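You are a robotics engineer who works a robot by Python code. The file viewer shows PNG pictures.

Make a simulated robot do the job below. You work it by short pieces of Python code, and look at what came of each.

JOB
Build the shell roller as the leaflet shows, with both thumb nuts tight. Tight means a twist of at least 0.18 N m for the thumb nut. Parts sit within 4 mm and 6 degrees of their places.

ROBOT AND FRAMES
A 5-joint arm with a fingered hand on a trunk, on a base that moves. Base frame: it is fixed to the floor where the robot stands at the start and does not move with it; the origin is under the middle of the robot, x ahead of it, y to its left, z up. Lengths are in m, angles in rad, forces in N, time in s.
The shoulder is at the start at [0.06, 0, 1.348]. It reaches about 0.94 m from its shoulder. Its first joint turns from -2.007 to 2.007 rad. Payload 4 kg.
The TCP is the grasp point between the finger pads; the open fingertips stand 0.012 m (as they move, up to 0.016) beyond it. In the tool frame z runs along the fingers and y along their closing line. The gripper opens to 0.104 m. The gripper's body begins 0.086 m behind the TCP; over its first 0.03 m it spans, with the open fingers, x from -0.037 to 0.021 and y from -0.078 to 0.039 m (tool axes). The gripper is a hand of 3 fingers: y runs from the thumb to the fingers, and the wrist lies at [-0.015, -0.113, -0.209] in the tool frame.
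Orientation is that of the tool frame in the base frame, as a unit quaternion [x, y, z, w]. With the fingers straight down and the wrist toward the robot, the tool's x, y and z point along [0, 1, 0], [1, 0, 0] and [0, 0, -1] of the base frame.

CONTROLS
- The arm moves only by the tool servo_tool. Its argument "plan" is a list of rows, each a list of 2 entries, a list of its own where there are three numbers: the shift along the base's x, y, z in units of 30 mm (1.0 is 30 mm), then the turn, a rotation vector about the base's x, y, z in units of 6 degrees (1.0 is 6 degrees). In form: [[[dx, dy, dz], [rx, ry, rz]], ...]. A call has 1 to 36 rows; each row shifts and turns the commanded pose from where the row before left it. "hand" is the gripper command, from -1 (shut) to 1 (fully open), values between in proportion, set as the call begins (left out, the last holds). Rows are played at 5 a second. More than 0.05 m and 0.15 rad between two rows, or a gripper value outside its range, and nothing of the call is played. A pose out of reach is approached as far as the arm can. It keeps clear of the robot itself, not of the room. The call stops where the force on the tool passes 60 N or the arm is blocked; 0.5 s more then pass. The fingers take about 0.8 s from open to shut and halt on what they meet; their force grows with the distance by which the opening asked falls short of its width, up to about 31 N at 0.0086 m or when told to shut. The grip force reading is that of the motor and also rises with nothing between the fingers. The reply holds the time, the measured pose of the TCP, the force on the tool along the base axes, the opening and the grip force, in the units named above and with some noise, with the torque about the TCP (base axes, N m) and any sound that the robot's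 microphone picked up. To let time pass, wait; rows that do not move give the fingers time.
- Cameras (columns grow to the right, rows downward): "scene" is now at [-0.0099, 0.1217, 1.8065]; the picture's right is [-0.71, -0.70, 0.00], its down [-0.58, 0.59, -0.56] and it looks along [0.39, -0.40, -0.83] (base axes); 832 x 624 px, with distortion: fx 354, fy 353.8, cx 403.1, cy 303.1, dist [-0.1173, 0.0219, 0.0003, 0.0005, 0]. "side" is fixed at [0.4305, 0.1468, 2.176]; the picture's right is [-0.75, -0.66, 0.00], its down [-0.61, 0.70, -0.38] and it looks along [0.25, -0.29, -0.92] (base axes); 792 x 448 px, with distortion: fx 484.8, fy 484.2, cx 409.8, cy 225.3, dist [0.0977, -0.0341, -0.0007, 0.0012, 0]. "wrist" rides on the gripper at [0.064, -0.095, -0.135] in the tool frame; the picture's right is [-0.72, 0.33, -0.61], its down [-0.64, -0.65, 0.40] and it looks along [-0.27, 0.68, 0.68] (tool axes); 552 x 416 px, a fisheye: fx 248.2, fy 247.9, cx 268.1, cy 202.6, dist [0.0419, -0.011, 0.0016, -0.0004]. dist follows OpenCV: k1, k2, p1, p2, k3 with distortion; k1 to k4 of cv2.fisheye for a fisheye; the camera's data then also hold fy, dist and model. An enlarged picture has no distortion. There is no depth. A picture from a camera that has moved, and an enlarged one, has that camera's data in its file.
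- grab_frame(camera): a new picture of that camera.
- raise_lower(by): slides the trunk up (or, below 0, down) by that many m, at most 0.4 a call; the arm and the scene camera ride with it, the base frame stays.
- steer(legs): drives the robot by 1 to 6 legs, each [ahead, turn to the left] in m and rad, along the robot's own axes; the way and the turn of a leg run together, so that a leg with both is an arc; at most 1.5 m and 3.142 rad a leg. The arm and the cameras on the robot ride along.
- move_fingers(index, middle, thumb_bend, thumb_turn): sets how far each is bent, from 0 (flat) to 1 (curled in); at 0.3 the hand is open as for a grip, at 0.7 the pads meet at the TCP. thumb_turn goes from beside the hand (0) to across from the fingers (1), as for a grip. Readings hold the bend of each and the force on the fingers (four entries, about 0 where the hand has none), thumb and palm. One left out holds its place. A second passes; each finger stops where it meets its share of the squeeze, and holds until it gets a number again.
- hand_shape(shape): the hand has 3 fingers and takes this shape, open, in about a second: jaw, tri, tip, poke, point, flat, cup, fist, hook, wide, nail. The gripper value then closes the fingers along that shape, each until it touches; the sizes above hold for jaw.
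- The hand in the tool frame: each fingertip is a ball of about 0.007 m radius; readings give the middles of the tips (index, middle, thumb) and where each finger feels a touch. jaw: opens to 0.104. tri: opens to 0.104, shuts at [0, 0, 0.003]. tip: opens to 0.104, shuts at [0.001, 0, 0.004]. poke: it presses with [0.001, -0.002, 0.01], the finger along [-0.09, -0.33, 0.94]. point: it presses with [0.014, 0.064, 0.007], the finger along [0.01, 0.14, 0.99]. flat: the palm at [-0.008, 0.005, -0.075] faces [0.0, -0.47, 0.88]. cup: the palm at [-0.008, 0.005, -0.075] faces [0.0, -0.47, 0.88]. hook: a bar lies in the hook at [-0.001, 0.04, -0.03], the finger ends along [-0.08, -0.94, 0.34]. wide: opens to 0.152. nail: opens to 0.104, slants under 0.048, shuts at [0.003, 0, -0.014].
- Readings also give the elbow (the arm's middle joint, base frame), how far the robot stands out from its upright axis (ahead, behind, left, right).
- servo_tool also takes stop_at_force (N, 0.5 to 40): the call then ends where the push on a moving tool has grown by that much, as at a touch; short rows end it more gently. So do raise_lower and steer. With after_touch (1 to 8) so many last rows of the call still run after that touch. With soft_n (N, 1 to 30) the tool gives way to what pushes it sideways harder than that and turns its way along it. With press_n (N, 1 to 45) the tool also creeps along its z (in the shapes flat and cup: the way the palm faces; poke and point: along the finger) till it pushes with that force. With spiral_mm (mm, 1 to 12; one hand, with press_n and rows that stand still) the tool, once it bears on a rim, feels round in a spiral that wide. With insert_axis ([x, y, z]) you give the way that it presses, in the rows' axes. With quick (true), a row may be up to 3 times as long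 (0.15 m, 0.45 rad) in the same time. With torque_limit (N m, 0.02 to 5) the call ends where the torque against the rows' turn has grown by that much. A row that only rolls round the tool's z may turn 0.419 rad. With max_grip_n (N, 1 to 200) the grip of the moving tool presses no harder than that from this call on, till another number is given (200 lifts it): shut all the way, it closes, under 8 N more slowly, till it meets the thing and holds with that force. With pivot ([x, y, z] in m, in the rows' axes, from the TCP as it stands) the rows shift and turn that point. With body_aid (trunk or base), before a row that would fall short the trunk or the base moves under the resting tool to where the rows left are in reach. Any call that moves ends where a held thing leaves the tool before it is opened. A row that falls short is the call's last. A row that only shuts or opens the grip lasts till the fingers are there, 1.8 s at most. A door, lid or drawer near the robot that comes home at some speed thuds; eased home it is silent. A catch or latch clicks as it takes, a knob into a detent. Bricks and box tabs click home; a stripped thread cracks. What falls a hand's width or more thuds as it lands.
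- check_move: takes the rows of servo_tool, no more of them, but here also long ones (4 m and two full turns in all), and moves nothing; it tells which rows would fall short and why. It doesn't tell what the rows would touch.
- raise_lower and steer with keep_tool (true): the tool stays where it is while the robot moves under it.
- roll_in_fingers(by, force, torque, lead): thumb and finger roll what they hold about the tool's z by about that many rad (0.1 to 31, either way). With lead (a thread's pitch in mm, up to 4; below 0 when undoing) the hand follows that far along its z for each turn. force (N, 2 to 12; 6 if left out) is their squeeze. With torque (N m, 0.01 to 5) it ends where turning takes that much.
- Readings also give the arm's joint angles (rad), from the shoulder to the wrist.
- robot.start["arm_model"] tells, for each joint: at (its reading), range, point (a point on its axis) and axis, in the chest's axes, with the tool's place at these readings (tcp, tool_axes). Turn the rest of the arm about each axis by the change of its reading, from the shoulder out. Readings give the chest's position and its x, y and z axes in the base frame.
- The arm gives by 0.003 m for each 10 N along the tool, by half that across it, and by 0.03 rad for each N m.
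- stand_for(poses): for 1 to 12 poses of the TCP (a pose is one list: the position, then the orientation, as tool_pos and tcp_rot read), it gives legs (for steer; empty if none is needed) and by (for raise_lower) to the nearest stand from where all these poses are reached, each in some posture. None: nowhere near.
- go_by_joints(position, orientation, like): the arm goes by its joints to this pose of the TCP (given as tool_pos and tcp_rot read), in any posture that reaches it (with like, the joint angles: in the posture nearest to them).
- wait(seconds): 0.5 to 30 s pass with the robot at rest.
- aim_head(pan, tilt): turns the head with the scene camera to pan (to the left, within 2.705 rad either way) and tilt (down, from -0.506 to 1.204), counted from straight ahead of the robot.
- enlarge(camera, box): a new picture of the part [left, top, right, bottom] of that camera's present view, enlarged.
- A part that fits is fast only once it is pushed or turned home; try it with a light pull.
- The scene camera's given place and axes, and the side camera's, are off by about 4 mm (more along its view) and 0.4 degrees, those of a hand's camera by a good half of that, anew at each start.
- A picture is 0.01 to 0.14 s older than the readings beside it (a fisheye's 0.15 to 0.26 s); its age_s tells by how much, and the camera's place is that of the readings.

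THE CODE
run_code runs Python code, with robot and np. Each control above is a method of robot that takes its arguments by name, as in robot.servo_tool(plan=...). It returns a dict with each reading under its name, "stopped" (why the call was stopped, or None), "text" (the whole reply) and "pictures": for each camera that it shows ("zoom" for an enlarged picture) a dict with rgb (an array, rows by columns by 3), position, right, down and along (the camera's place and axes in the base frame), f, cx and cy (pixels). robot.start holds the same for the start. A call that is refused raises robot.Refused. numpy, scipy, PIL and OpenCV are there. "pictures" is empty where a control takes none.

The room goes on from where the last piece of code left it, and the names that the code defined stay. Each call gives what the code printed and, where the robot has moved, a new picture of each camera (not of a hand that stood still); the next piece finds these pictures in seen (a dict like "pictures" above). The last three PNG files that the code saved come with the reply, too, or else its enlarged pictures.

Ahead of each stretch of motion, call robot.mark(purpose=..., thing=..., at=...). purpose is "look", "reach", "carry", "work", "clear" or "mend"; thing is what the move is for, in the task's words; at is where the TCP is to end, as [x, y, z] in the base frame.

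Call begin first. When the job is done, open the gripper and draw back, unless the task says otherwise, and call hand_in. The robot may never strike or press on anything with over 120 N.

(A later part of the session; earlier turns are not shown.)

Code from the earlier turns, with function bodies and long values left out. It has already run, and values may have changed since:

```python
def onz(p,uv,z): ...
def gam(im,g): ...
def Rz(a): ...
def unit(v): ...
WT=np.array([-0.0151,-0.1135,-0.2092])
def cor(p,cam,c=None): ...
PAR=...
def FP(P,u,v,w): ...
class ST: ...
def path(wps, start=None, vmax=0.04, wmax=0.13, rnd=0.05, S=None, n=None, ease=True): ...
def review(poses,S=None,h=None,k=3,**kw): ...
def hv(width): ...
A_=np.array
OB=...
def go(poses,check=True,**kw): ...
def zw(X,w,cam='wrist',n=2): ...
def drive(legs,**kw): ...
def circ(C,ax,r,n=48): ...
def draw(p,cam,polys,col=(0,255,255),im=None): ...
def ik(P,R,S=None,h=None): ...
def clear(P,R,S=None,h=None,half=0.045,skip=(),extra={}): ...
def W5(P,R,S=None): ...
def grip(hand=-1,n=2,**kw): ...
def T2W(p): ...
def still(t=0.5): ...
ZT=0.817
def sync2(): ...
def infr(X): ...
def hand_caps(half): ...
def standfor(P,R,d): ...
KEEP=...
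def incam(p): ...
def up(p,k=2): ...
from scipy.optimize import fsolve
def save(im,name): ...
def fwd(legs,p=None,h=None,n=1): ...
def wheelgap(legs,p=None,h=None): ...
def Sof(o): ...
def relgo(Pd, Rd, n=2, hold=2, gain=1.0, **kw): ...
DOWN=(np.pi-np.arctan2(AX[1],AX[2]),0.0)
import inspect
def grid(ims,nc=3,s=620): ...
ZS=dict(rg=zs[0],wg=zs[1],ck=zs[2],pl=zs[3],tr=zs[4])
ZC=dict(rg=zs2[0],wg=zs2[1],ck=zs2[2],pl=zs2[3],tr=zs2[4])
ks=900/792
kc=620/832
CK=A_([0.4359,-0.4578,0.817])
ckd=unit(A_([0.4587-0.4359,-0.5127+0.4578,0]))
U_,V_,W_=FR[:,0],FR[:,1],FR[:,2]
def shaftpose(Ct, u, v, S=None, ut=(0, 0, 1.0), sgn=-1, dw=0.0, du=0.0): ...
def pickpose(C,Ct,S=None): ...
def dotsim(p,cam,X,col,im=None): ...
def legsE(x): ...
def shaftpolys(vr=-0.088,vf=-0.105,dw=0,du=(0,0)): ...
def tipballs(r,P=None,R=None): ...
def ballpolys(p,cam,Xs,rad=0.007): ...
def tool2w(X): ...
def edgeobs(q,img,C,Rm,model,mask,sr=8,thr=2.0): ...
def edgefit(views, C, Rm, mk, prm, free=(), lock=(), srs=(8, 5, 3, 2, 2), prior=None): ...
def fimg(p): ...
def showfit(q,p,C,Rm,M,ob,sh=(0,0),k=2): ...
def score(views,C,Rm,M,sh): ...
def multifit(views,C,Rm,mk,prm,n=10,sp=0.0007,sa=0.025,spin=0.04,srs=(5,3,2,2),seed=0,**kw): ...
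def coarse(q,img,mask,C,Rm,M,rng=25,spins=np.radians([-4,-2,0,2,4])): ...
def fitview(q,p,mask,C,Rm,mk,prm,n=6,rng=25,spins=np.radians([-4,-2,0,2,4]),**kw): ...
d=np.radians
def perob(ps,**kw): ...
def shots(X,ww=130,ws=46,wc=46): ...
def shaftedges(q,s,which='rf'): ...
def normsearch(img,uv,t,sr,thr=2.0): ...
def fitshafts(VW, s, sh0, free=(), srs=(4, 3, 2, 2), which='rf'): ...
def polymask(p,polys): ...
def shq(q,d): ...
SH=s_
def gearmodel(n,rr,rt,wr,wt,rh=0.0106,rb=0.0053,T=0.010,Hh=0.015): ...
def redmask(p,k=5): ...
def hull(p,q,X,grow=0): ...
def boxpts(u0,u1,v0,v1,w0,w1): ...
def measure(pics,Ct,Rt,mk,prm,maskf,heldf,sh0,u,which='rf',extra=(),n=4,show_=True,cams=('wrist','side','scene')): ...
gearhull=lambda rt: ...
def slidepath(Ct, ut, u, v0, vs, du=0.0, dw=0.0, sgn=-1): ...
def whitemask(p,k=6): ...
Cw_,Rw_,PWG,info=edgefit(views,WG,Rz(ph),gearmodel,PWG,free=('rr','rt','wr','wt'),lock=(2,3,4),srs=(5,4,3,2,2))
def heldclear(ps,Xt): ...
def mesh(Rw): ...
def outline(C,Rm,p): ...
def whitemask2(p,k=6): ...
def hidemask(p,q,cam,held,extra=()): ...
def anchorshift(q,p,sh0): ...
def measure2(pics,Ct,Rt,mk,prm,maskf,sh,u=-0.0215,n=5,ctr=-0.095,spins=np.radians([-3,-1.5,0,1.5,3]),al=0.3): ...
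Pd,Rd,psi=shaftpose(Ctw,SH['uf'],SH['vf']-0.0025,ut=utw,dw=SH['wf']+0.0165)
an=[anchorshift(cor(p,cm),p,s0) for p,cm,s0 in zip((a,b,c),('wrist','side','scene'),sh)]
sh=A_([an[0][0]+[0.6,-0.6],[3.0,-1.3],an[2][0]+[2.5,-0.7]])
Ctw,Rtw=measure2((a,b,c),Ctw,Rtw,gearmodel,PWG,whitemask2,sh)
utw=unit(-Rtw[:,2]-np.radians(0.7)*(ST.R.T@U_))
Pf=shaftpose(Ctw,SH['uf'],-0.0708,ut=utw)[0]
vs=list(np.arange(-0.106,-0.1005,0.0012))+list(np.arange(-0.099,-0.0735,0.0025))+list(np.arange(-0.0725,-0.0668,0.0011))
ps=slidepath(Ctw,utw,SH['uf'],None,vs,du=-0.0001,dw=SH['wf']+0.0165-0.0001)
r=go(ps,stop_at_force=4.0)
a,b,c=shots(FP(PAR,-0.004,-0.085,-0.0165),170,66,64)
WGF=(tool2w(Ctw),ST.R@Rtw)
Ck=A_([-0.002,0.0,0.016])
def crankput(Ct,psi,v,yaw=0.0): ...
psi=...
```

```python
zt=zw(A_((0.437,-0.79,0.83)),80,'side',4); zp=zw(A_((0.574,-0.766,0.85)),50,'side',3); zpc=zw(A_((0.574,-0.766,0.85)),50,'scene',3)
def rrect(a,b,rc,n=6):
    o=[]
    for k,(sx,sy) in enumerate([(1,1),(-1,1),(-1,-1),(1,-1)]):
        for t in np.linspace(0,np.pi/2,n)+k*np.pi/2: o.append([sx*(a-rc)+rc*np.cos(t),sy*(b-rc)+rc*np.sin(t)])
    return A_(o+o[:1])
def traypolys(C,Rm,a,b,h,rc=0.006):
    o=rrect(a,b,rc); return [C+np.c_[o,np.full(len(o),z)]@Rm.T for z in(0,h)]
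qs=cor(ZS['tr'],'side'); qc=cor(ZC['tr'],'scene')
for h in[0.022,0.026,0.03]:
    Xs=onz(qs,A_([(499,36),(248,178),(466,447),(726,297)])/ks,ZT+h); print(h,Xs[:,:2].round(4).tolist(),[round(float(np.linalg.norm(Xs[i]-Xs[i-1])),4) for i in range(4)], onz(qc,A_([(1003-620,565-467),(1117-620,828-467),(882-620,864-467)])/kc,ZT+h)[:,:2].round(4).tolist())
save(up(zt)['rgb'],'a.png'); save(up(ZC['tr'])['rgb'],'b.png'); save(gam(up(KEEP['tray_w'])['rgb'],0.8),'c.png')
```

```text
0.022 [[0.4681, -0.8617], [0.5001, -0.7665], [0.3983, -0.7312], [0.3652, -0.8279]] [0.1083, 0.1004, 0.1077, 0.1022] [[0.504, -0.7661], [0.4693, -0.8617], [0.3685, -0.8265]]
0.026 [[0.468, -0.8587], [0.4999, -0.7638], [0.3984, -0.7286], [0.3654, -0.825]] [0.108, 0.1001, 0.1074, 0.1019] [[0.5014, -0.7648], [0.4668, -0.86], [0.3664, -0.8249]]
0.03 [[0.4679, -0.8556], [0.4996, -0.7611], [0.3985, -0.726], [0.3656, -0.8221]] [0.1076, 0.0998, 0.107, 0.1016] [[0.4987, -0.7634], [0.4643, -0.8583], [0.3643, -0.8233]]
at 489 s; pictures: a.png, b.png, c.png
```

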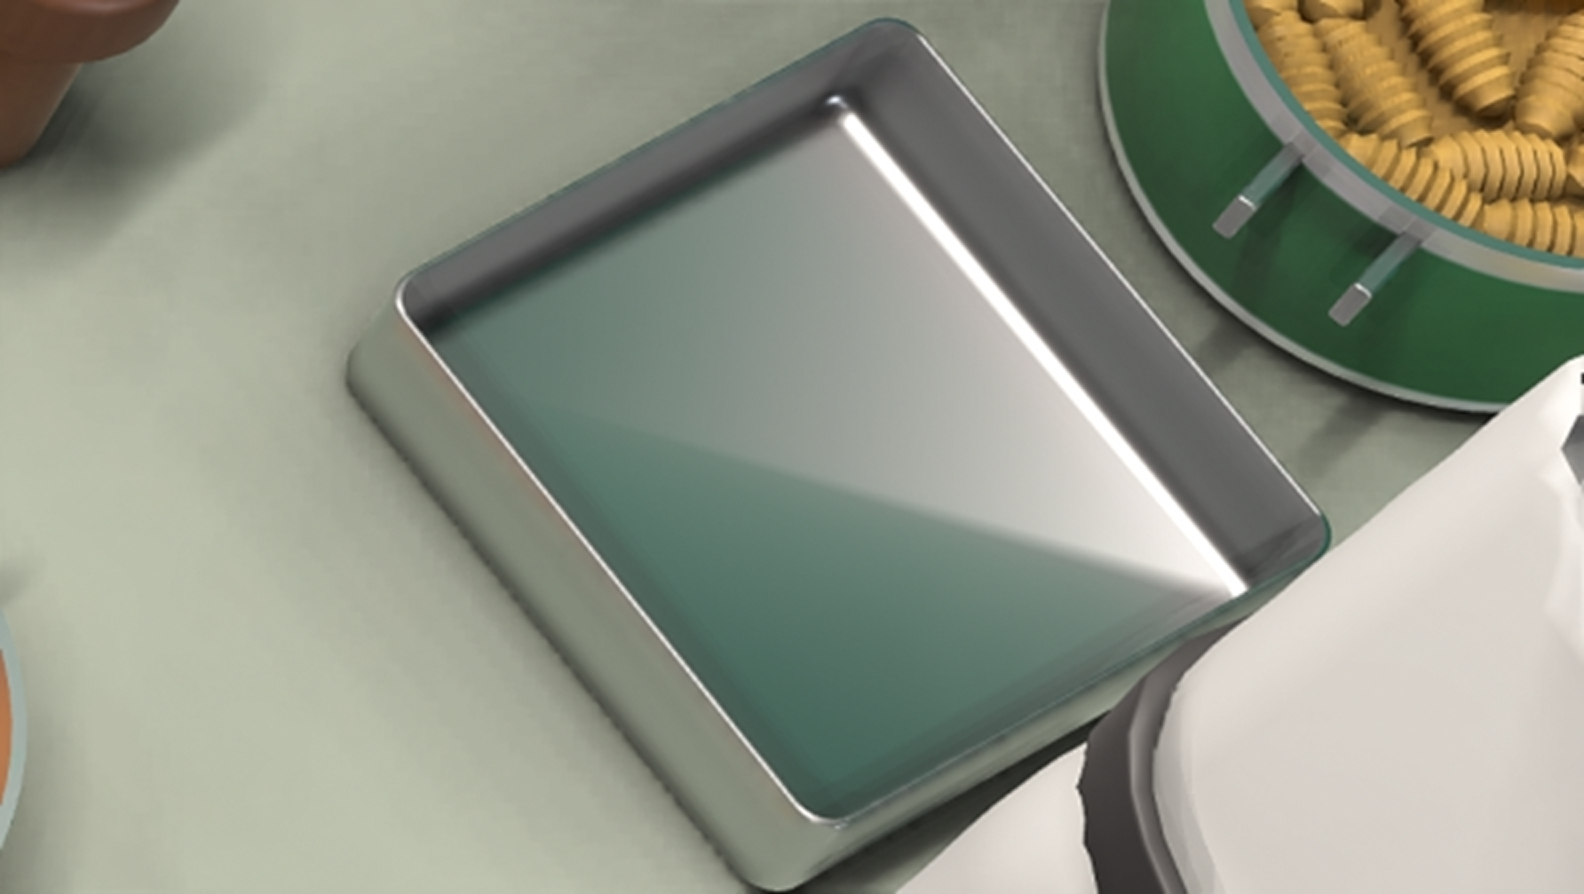

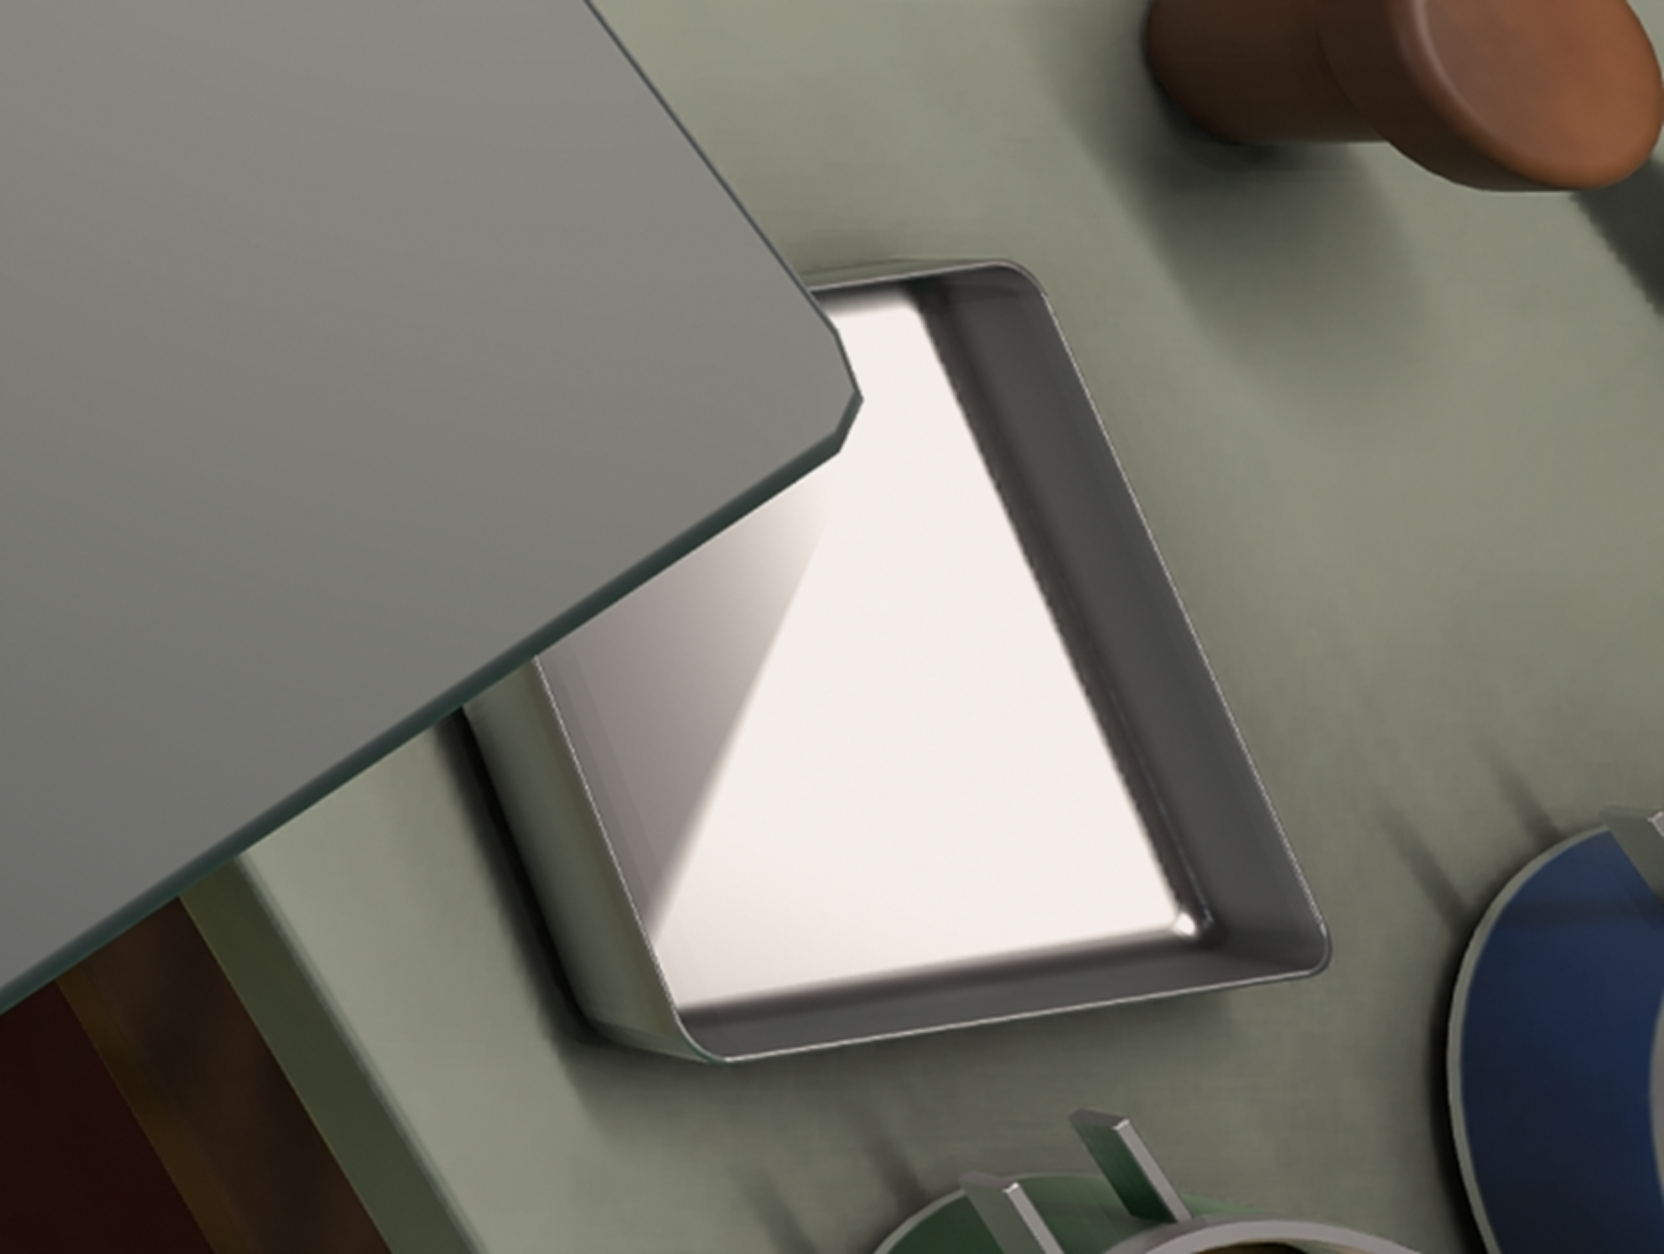

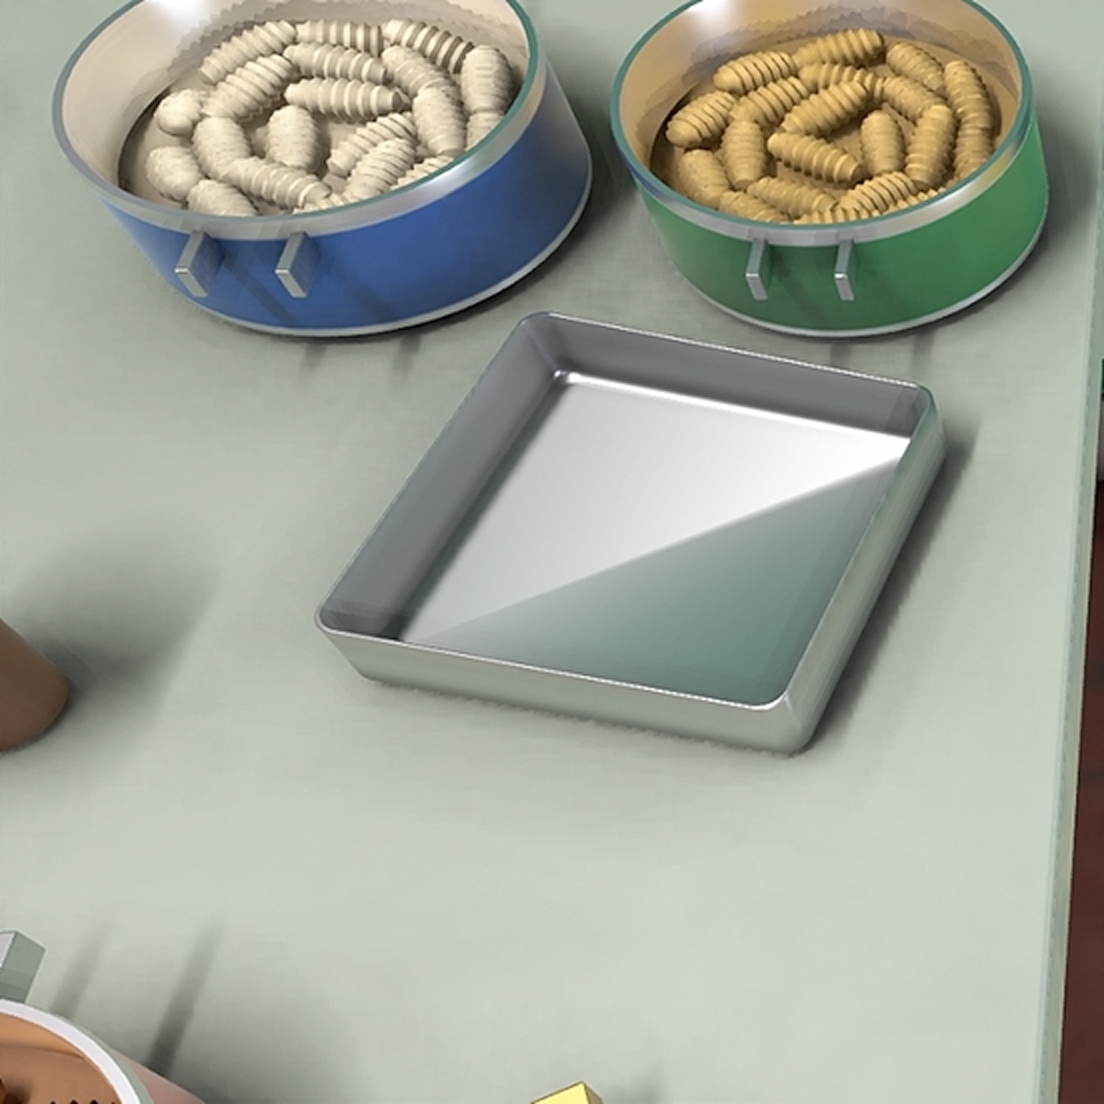

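```python
TR=dict(C=A_([0.4329,-0.794,ZT]),yaw=np.radians(-18.7),a=0.054,b=0.0505,h=0.026)
OB['tray']=np.vstack(traypolys(TR['C'],Rz(TR['yaw']),TR['a'],TR['b'],TR['h']))
h1=d(80); S1=A_([0.07,-0.622]); c1=S1-0.06*A_([np.cos(h1),np.sin(h1)])
def legs1(x): return [[float(x[0]),float(h1-ST.h)],[float(x[1]),0.0]]
x=fsolve(lambda x:fwd(legs1(x))[-1,:2]-c1,[-0.16,0.26]); LG=legs1(x); print(LG,fwd(LG),wheelgap(LG))
sync2(); w0=W5(ST.cP,ST.cR)
back=[(ST.cP-V_*0.03,w0[1],w0[2]),(ST.cP-V_*0.075+[0.002,0,0.012],w0[1],w0[2])]
azc=np.arctan2(CK[1]-S1[1],CK[0]-S1[0])-h1+ST.h
pol=lambda a_,r_,z_: np.r_[ST.S[:2]+r_*A_([np.cos(a_),np.sin(a_)]),z_]
wps=back+[(pol(d(52),0.47,0.985),d(130),d(95)),(pol(d(20),0.43,1.01),d(140),d(35)),(pol(d(-15),0.41,1.01),DOWN[0],0.0),(pol(azc,0.40,1.01),DOWN[0],0.0)]
ps=path(wps); review(ps,half=0.034,k=1,skip=('wgear','rgear')); perob(ps[1:],half=0.034); print(np.degrees(azc),ps[-1][0])
o=fwd(LG,n=6); print([ (Sof(k)+0.40*A_([np.cos(k[2]+azc-ST.h),np.sin(k[2]+azc-ST.h)])).round(2).tolist() for k in o])
z=zw(A_((0.45,-1.15,0.87)),170,'scene',2); save(z['rgb'],'a.png')
```

```text
[[-0.17111517096038037, 1.2776883280132427], [0.2616153222572672, 0.0]] [[ 0.0142 -0.9387  1.3963]
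 [ 0.0596 -0.6811  1.3963]] (array([0.188, 0.139]), array([0.198, 0.139]))
29 rows; clear [(0.014, 'shafts', 'f1t', 0)]
 q min [-1.    0.73  1.71 -1.2  -0.    0.3 ] max [ 1.01  1.43  2.46 -0.66  2.41  0.51]
[(0.022, 'shafts', 'f2t', 0), (0.028, 'rgear', 'f1t', 0), (0.032, 'wgear', 'f1t', 0), (0.034, 'table', 'f2', 0), (0.043, 'caps', 'thumb', 0), (0.044, 'frame', 'f1t', 0), (0.049, 'nuts', 'thumb', 0), (0.052, 'rods', 'f1', 7), (0.062, 'crankh', 'f2', 3), (0.073, 'pots', 'f1', 0)]
-49.03768072536159 [ 0.452 -1.124  1.01 ]
[[0.48, -1.06], [0.49, -0.98], [0.49, -0.91], [0.47, -0.84], [0.44, -0.77], [0.39, -0.72], [0.4, -0.67], [0.4, -0.63], [0.41, -0.59], [0.42, -0.54], [0.43, -0.5], [0.43, -0.46]]
at 489 s; pictures: scene, wrist, side, a.png
```

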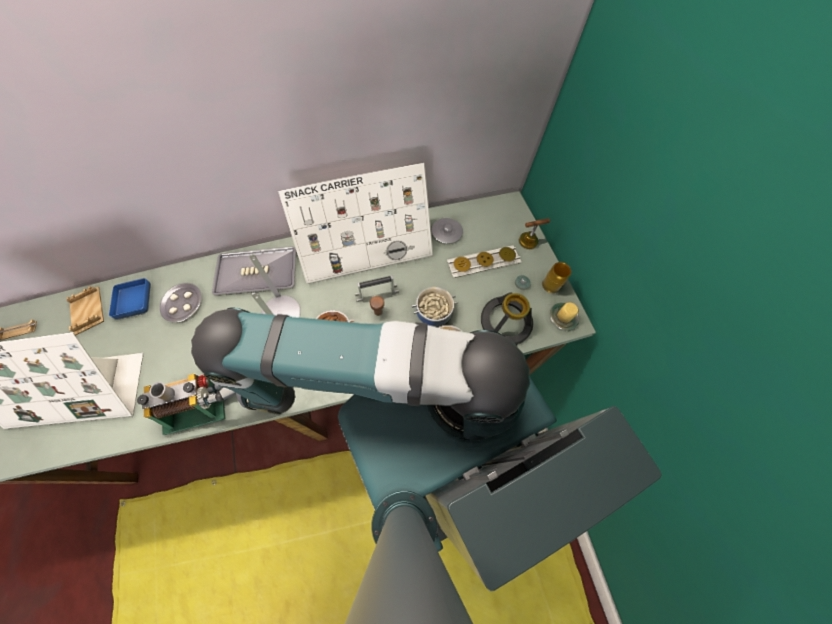

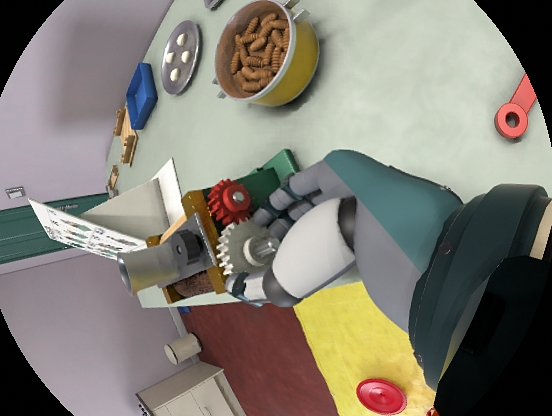

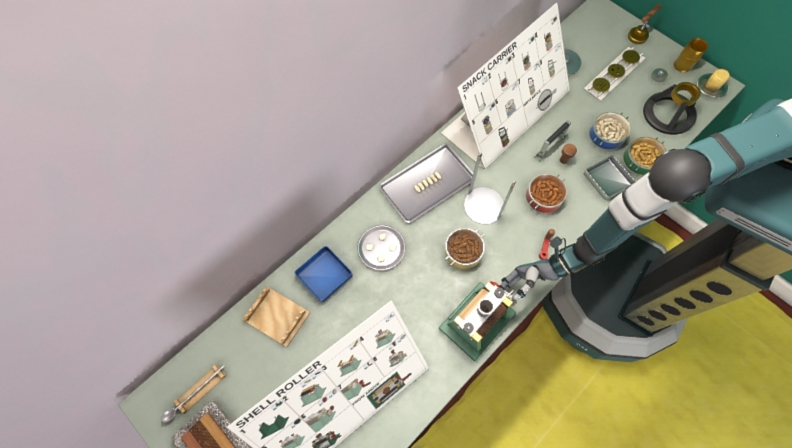

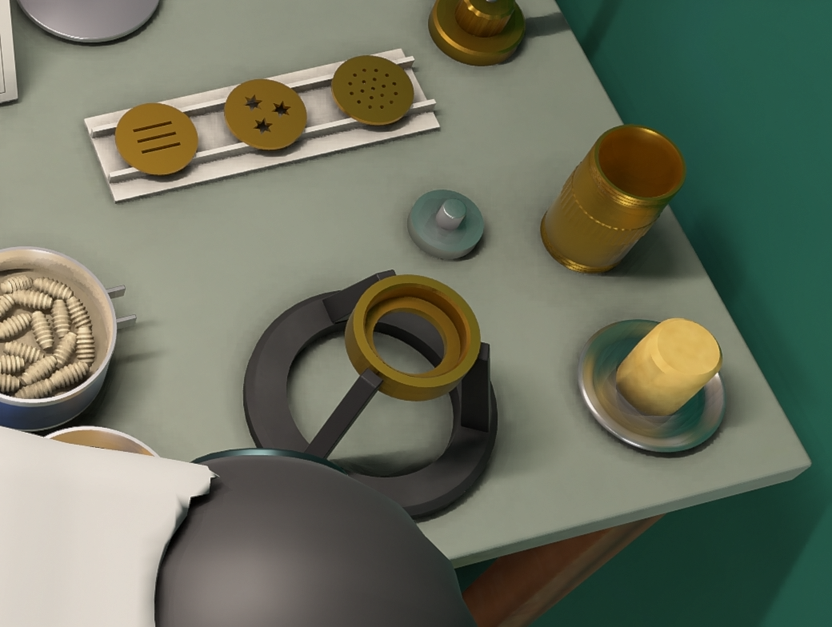

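```python
wps=back+[(pol(d(52),0.47,0.985),d(130),d(95)),(pol(d(18),0.43,1.01),d(140),d(35)),(pol(d(-30),0.405,1.01),DOWN[0],0.0)]
robot.mark(purpose='clear',thing='big white gear',at=[float(x) for x in wps[-1][0]])
r=grip(hv(0.054),1)
ps=path(wps); review(ps,half=0.034,k=1,skip=('wgear','rgear'))
r=go(ps)
zc=zw(FP(PAR,-0.004,-0.085,-0.0165),64,'scene',3); save(up(zc)['rgb'],'a.png')
robot.mark(purpose='reach',thing='crank',at=[float(CK[0]),float(CK[1]),0.835])
x=fsolve(lambda x:fwd(legs1(x))[-1,:2]-c1,[-0.16,0.26]); LG=legs1(x); print(LG)
r=drive(LG); print(np.degrees(np.arctan2(CK[1]-ST.S[1],CK[0]-ST.S[0])))
```

```text
t 490.3 stop None P [ 0.4414 -0.2631  0.9165] dP mm [-0.7  1.4  1.1] dR deg [ 0.03  0.08 -0.08] F [-0.2, 0.3, -0.1] T [-0.02, 0.0, 0.01] w 0.054 gf 0.0 ff [0.0, 0.1, 0.1, 0.1, 0.1, 0.1]
{'mean force': [-0.08, -1.27, -0.31], "joints allow a turn about the tool's z of": [0.0, 0.0], 'stops so far': 1}
tips [[0.0067, 0.034, 0.004], [-0.0107, 0.0343, 0.0031], [-0.0002, -0.0348, 0.003]] bend [0.49, 0.5, 0.49, 1.0]
25 rows; clear [(0.014, 'shafts', 'f1t', 0)]
 q min [-1.    0.74  1.71 -1.2   0.    0.29] max [ 0.68  1.43  2.5  -0.65  2.41  0.51]
t 496.5 stop None P [ 0.539  -1.0229  1.0081] dP mm [-1.5  1.5 -1.9] dR deg [ 0.42 -0.3   0.06] F [-0.8, 0.0, -0.4] T [0.01, -0.02, 0.02] w 0.054 gf 0.0 ff [0.0, 0.0, 0.0, 0.1, 0.1, 0.1]
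{"joints allow a turn about the tool's z of": [0.0, 0.0], 'stops so far': 1}
[[-0.18427587979121066, 1.2776327208536862], [0.27902341661393626, 0.0]]
t 501.7 stop None P [ 0.349  -0.3374  1.0097] dP mm [0. 0. 0.] dR deg [0. 0. 0.] F [-0.1, 0.2, 0.2] T [0.06, 0.01, 0.01] w 0.054 gf 0.1 ff [0.1, 0.1, 0.0, 0.0, 0.0, 0.1]
{'stops so far': 1}
base [ 0.0464 -0.6791  1.404 ] chest [ 0.0481 -0.6777  1.3493] head 80.39 deg S [ 0.0581 -0.6185  1.3475] q [ 0.672  0.745  0.     2.412  0.    -0.661  0.003]
23.048660168325
at 502 s; pictures: scene, wrist, side, a.png
```

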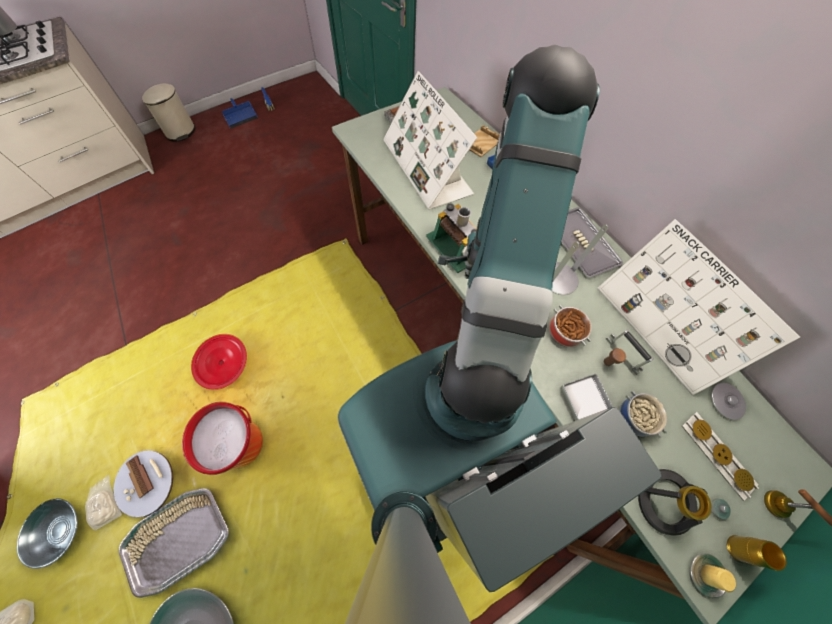

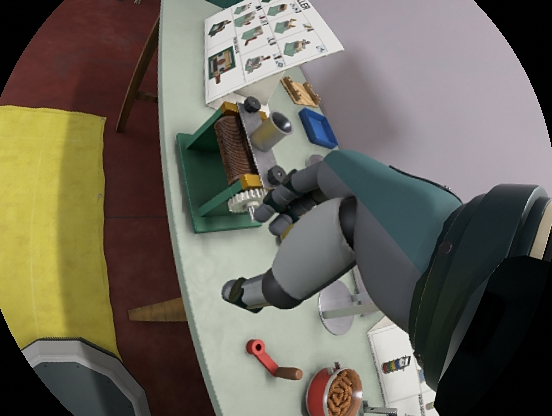

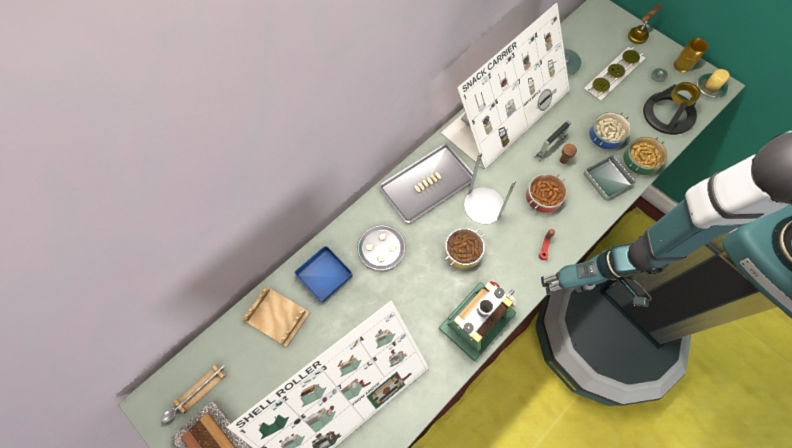

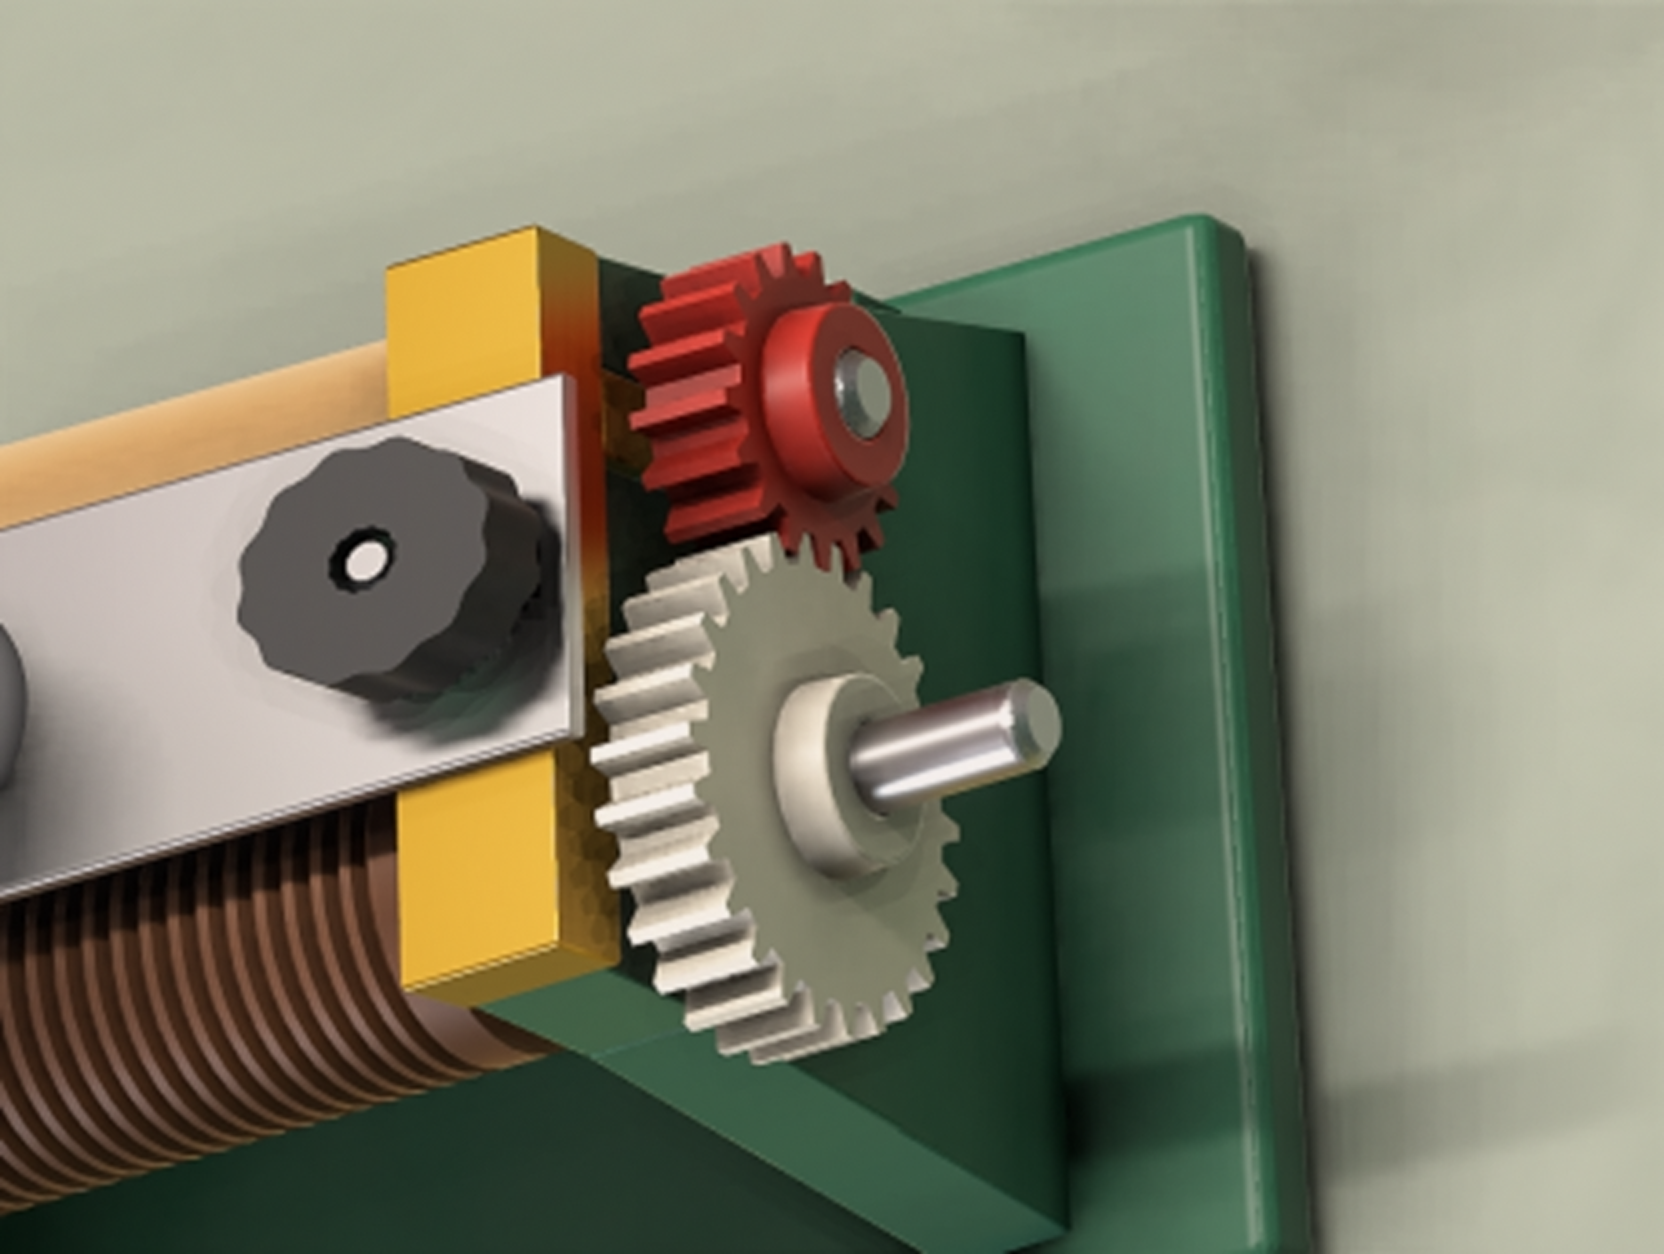

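```python
def crankmodel(rh,Hh,rb,hw,T,L,Lh,rk,Hk,rt):
    pts=[];tan=[]
    def sg(a,b,k):
        a,b=A_(a,float) if False else np.array(a,float),np.array(b,float)
        for f in np.linspace(0.08,0.92,k): pts.append(a+(b-a)*f); tan.append(unit(b-a))
    def cr(cx,r_,z,k):
        for t in np.linspace(0,2*np.pi,k,endpoint=False): pts.append(A_([cx+r_*np.cos(t),r_*np.sin(t),z])); tan.append(A_([-np.sin(t),np.cos(t),0]))
    cr(0,rh,Hh,48); cr(0,rb,Hh,36); cr(0,rh,0,48); cr(0,rb,0,28)
    for s in(-1,1):
        for z in(0,T): sg([0.010,s*hw,z],[L,s*hw,z],26)
    for z in(0,T): sg([L,-hw,z],[L,hw,z],6)
    def inside(X,e=0.0001):
        x,y,z=X[...,0],X[...,1],X[...,2]; r_=np.hypot(x,y)
        return ((r_<rh-e)&(r_>rb+e)&(z>e)&(z<Hh-e))|((x>0.007)&(x<L-e)&(np.abs(y)<hw-e)&(z>e)&(z<T-e))|((np.hypot(x-Lh,y)<rk)&(z>T)&(z<Hk))
    return A_(pts),A_(tan),inside
PCK=dict(rh=0.0115,Hh=0.0175,rb=0.0053,hw=0.0075,T=0.006,L=0.066,Lh=0.0595,rk=0.0085,Hk=0.056,rt=0.0055)
a=zw(CK+[0.01,-0.025,0.015],100,'wrist',3); b=zw(CK+[0.01,-0.025,0.015],60,'side',3)
views=[(cor(b,'side'),fimg(b),redmask(b),2),(cor(ZC['ck'],'scene'),fimg(ZC['ck']),redmask(ZC['ck']),3),(cor(a,'wrist'),fimg(a),redmask(a),8),(cor(KEEP['ck2'],'wrist'),fimg(KEEP['ck2']),redmask(KEEP['ck2']),8)]
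Ck_,Rk_,PCK,info=edgefit(views,CK,Rz(np.arctan2(ckd[1],ckd[0])),crankmodel,PCK,lock=(2,3,4),srs=(8,5,4))
Ck_,Rk_,PCK,info=edgefit([(shq(v[0],s_),)+v[1:] for v,s_ in zip(views,info['sh'])],Ck_,Rk_,crankmodel,PCK,free=('rh','Hh','rb','hw','T','L'),lock=(2,3,4),srs=(4,3,2,2)); print(Ck_,np.degrees(np.arctan2(Rk_[1,0],Rk_[0,0])),{k:round(float(v),5) for k,v in PCK.items()},info['n'],info['med'],info['sh'])
M=crankmodel(**PCK); o=edgefit(views,Ck_,Rk_,crankmodel,PCK,lock=(0,1,2,3,4,5),srs=(8,5,3,2))[3]; print(o['sh'])
save(grid([showfit(v[0],p,Ck_,Rk_,M,ob_,s_)[:,x0:x0+w_] for v,p,ob_,s_,x0,w_ in zip(views,(b,ZC['ck'],a,KEEP['ck2']),o['vs'],o['sh'],(345,205,0,0),(894,1254,1104,1104))],2,900),'a.png')
```

```text
[ 0.435  -0.4573  0.817 ] -67.02506261871663 {'rh': 0.01168, 'Hh': 0.01678, 'rb': 0.00531, 'hw': 0.00756, 'T': 0.00796, 'L': 0.0664, 'Lh': 0.0595, 'rk': 0.0085, 'Hk': 0.056, 'rt': 0.0055} [181, 180, 179, 175] 0.24 [[8.6, 4.0], [-5.1, 4.5], [-3.8, 4.4], [3.1, 4.8]]
[[-0.4, -4.8], [6.3, -0.3], [5.0, -3.3], [0.7, -7.2]]
at 502 s; pictures: a.png
```

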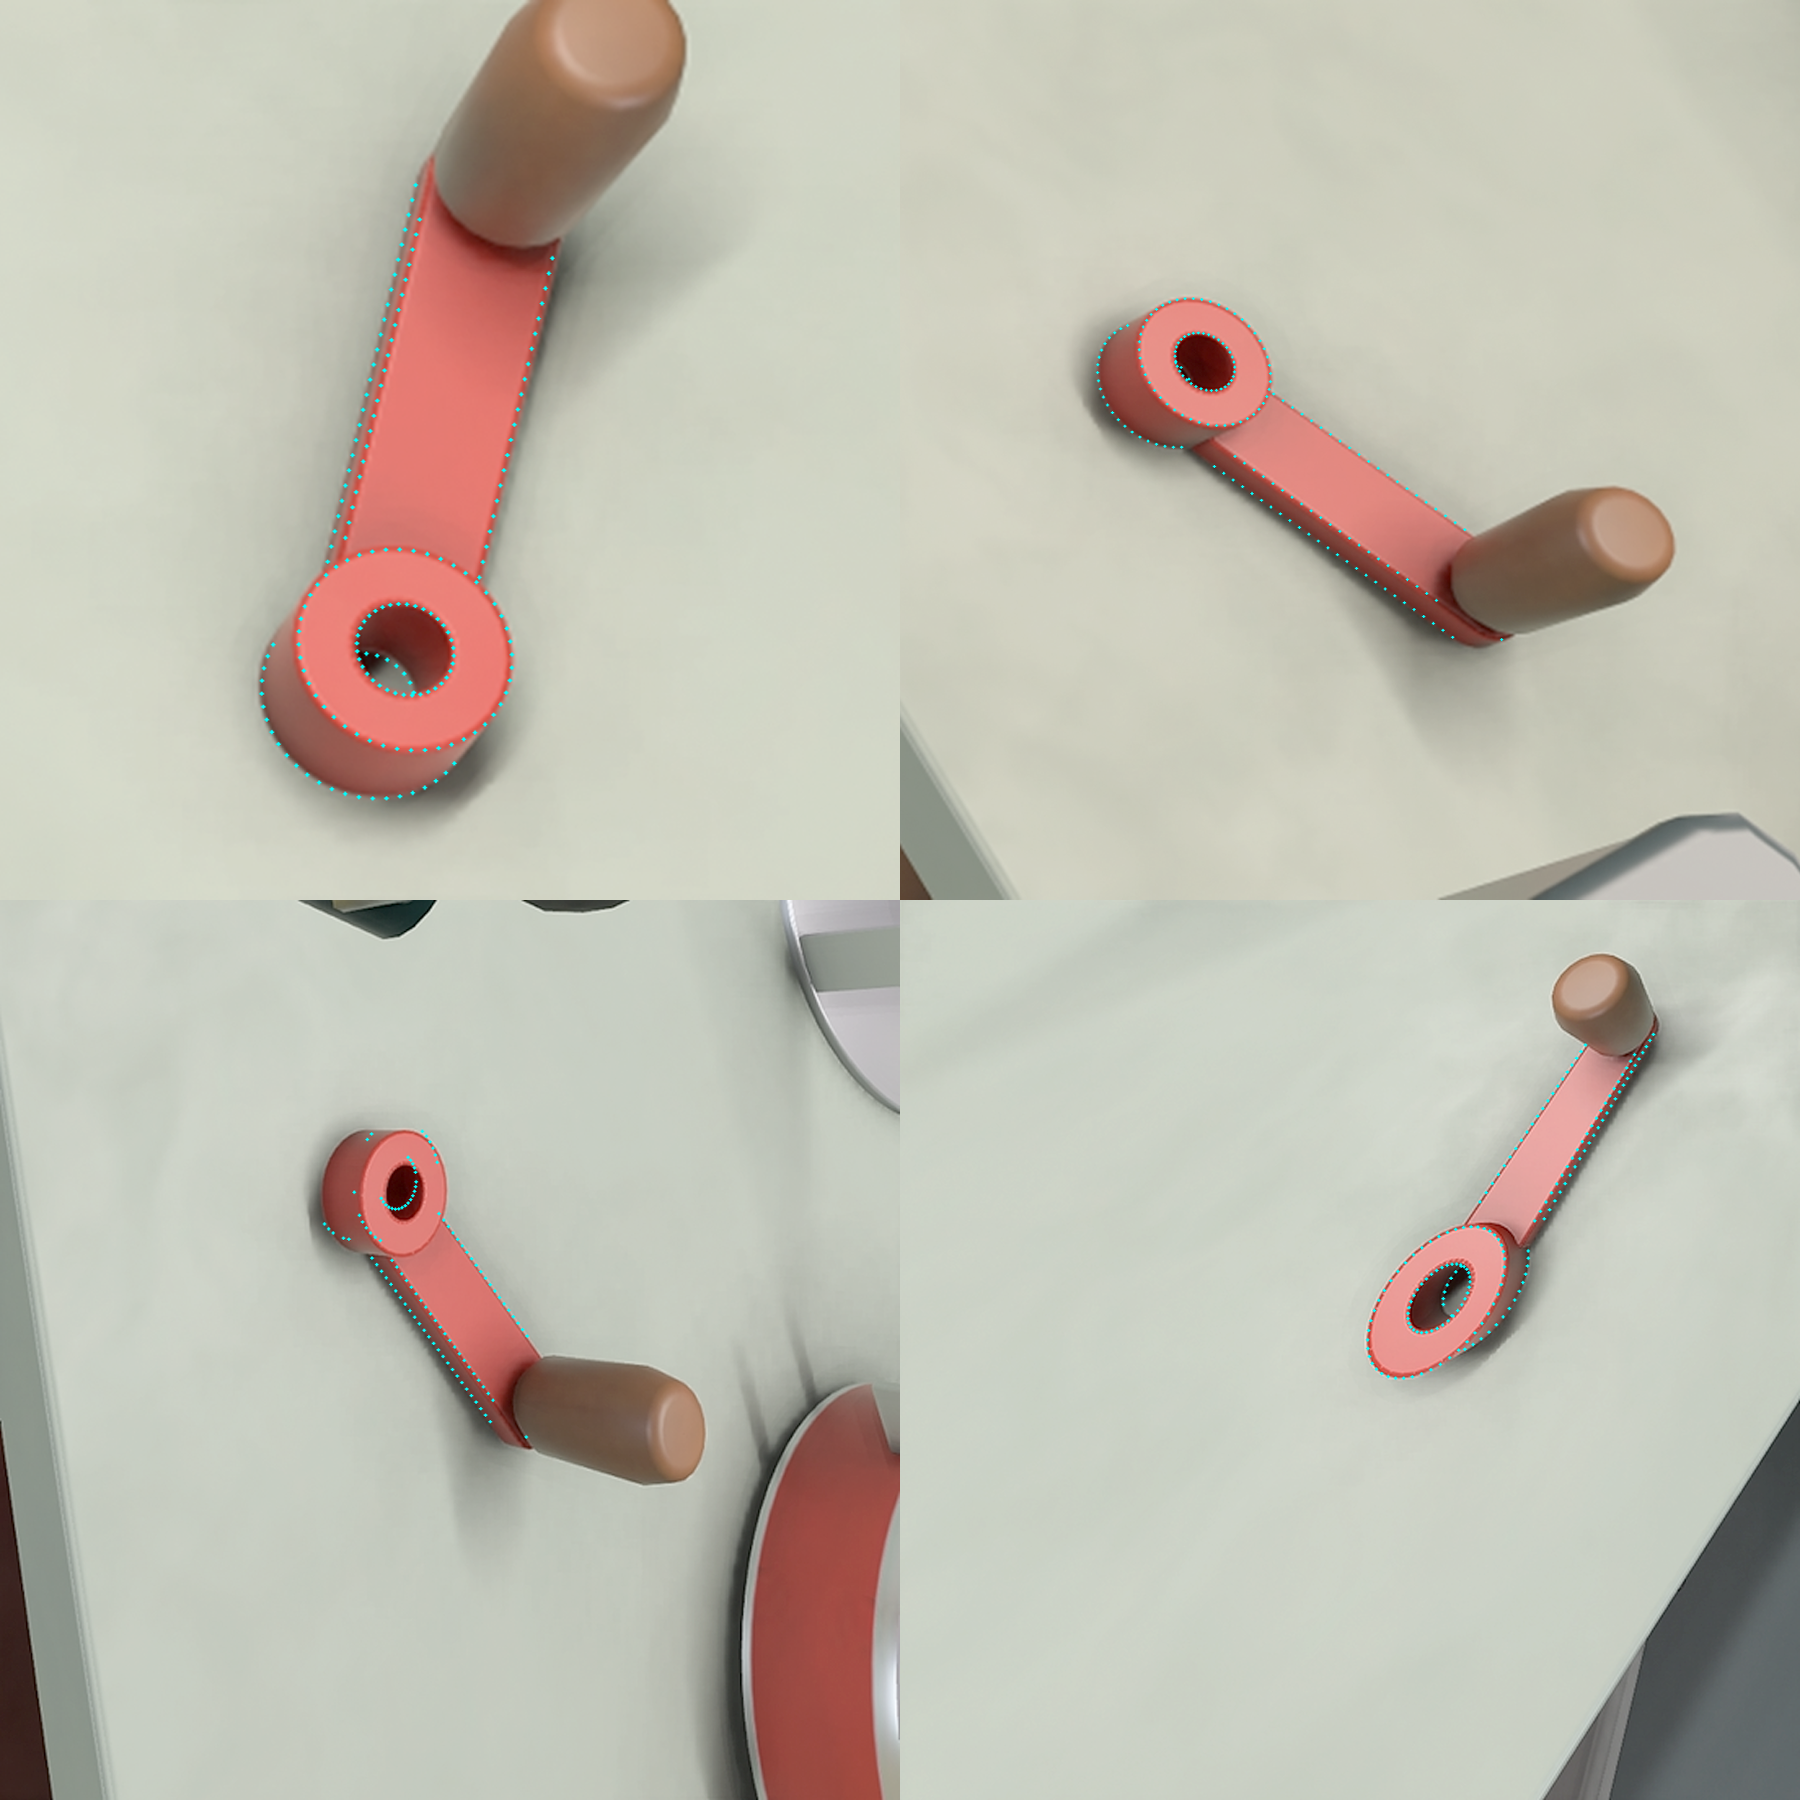

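```python
CK=A_([0.4356,-0.4577,0.817]); PCK.update(Hh=0.017,T=0.008)
sync2(); Ck=A_([-0.002,0.0,0.0172]); Pg,Rg=pickpose(CK,Ck); print(Pg,clear(Pg,Rg,half=0.026)[:4])
robot.mark(purpose='reach',thing='crank',at=[float(x) for x in Pg])
ps=path([(Pg+[-0.012,0.02,0.10],DOWN[0],0.0),(Pg+[0,0.001,0.05],DOWN[0],0.0),(Pg+[0,0,0.02],DOWN[0],0.0)]); review(ps,half=0.034)
r=go(ps+[ps[-1]],hand=hv(0.037)); r=still(); print(r['fingertips'],ST.P-Pg)
a=zw(CK+[0.005,-0.012,0.02],160,'wrist',2); b=zw(CK+[0.005,-0.012,0.02],60,'side',3); qa=incam(a); P0_,R0w=T2W(a)
Ct,Rt,_,i0=fitview(qa,a,redmask(a),R0w.T@(CK-P0_),R0w.T@Rk_,crankmodel,PCK,n=3,rng=20,spins=[0.0],lock=(2,3,4)); print(Ct,np.degrees(Rt[:,2]),i0['n'],i0['med'], 'by readings',ST.R.T@(CK-ST.P))
save(showfit(qa,a,Ct,Rt,crankmodel(**PCK),i0['vs'][0]),'a.png'); save(draw(up(b),'side',ballpolys(b,'side',tipballs(r))),'b.png')
```

```text
[ 0.4349 -0.4559  0.8342] [(0.004, 'table', 'f1t'), (0.035, 'crankh', 'palm'), (0.103, 'pots', 'f1'), (0.103, 'rods', 'f2')]
9 rows; clear [(0.024, 'table', 'f1t', 8), (0.044, 'crankh', 'f2t', 7), (0.084, 'shafts', 'f1t', 2)]
 q min [ 0.7   0.76  2.1  -0.86 -0.    0.32] max [ 1.03  1.25  2.4  -0.67 -0.    0.41]
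t 504.7 stop None P [ 0.4339 -0.456   0.8533] dP mm [-1.  -0.1 -0.9] dR deg [-0.16  0.07  0.17] F [-0.2, 0.1, 0.5] T [0.02, 0.05, 0.02] w 0.0376 gf 0.1 ff [0.1, 0.2, 0.0, 0.0, 0.1, 0.1]
{"joints allow a turn about the tool's z of": [0.0, 0.0], 'stops so far': 1}
[[0.0059, 0.0259, 0.0035], [-0.0107, 0.025, 0.0043], [-0.0002, -0.0262, 0.0034]] [-0.001  -0.      0.0191]
scores [71, 70, 67]
[-0.0018  0.0028  0.0368] [ -0.0718  -0.0958 -57.2957] [108] 0.26 by readings [-0.0023  0.001   0.0363]
at 505 s; pictures: scene, wrist, side, a.png, b.png
```

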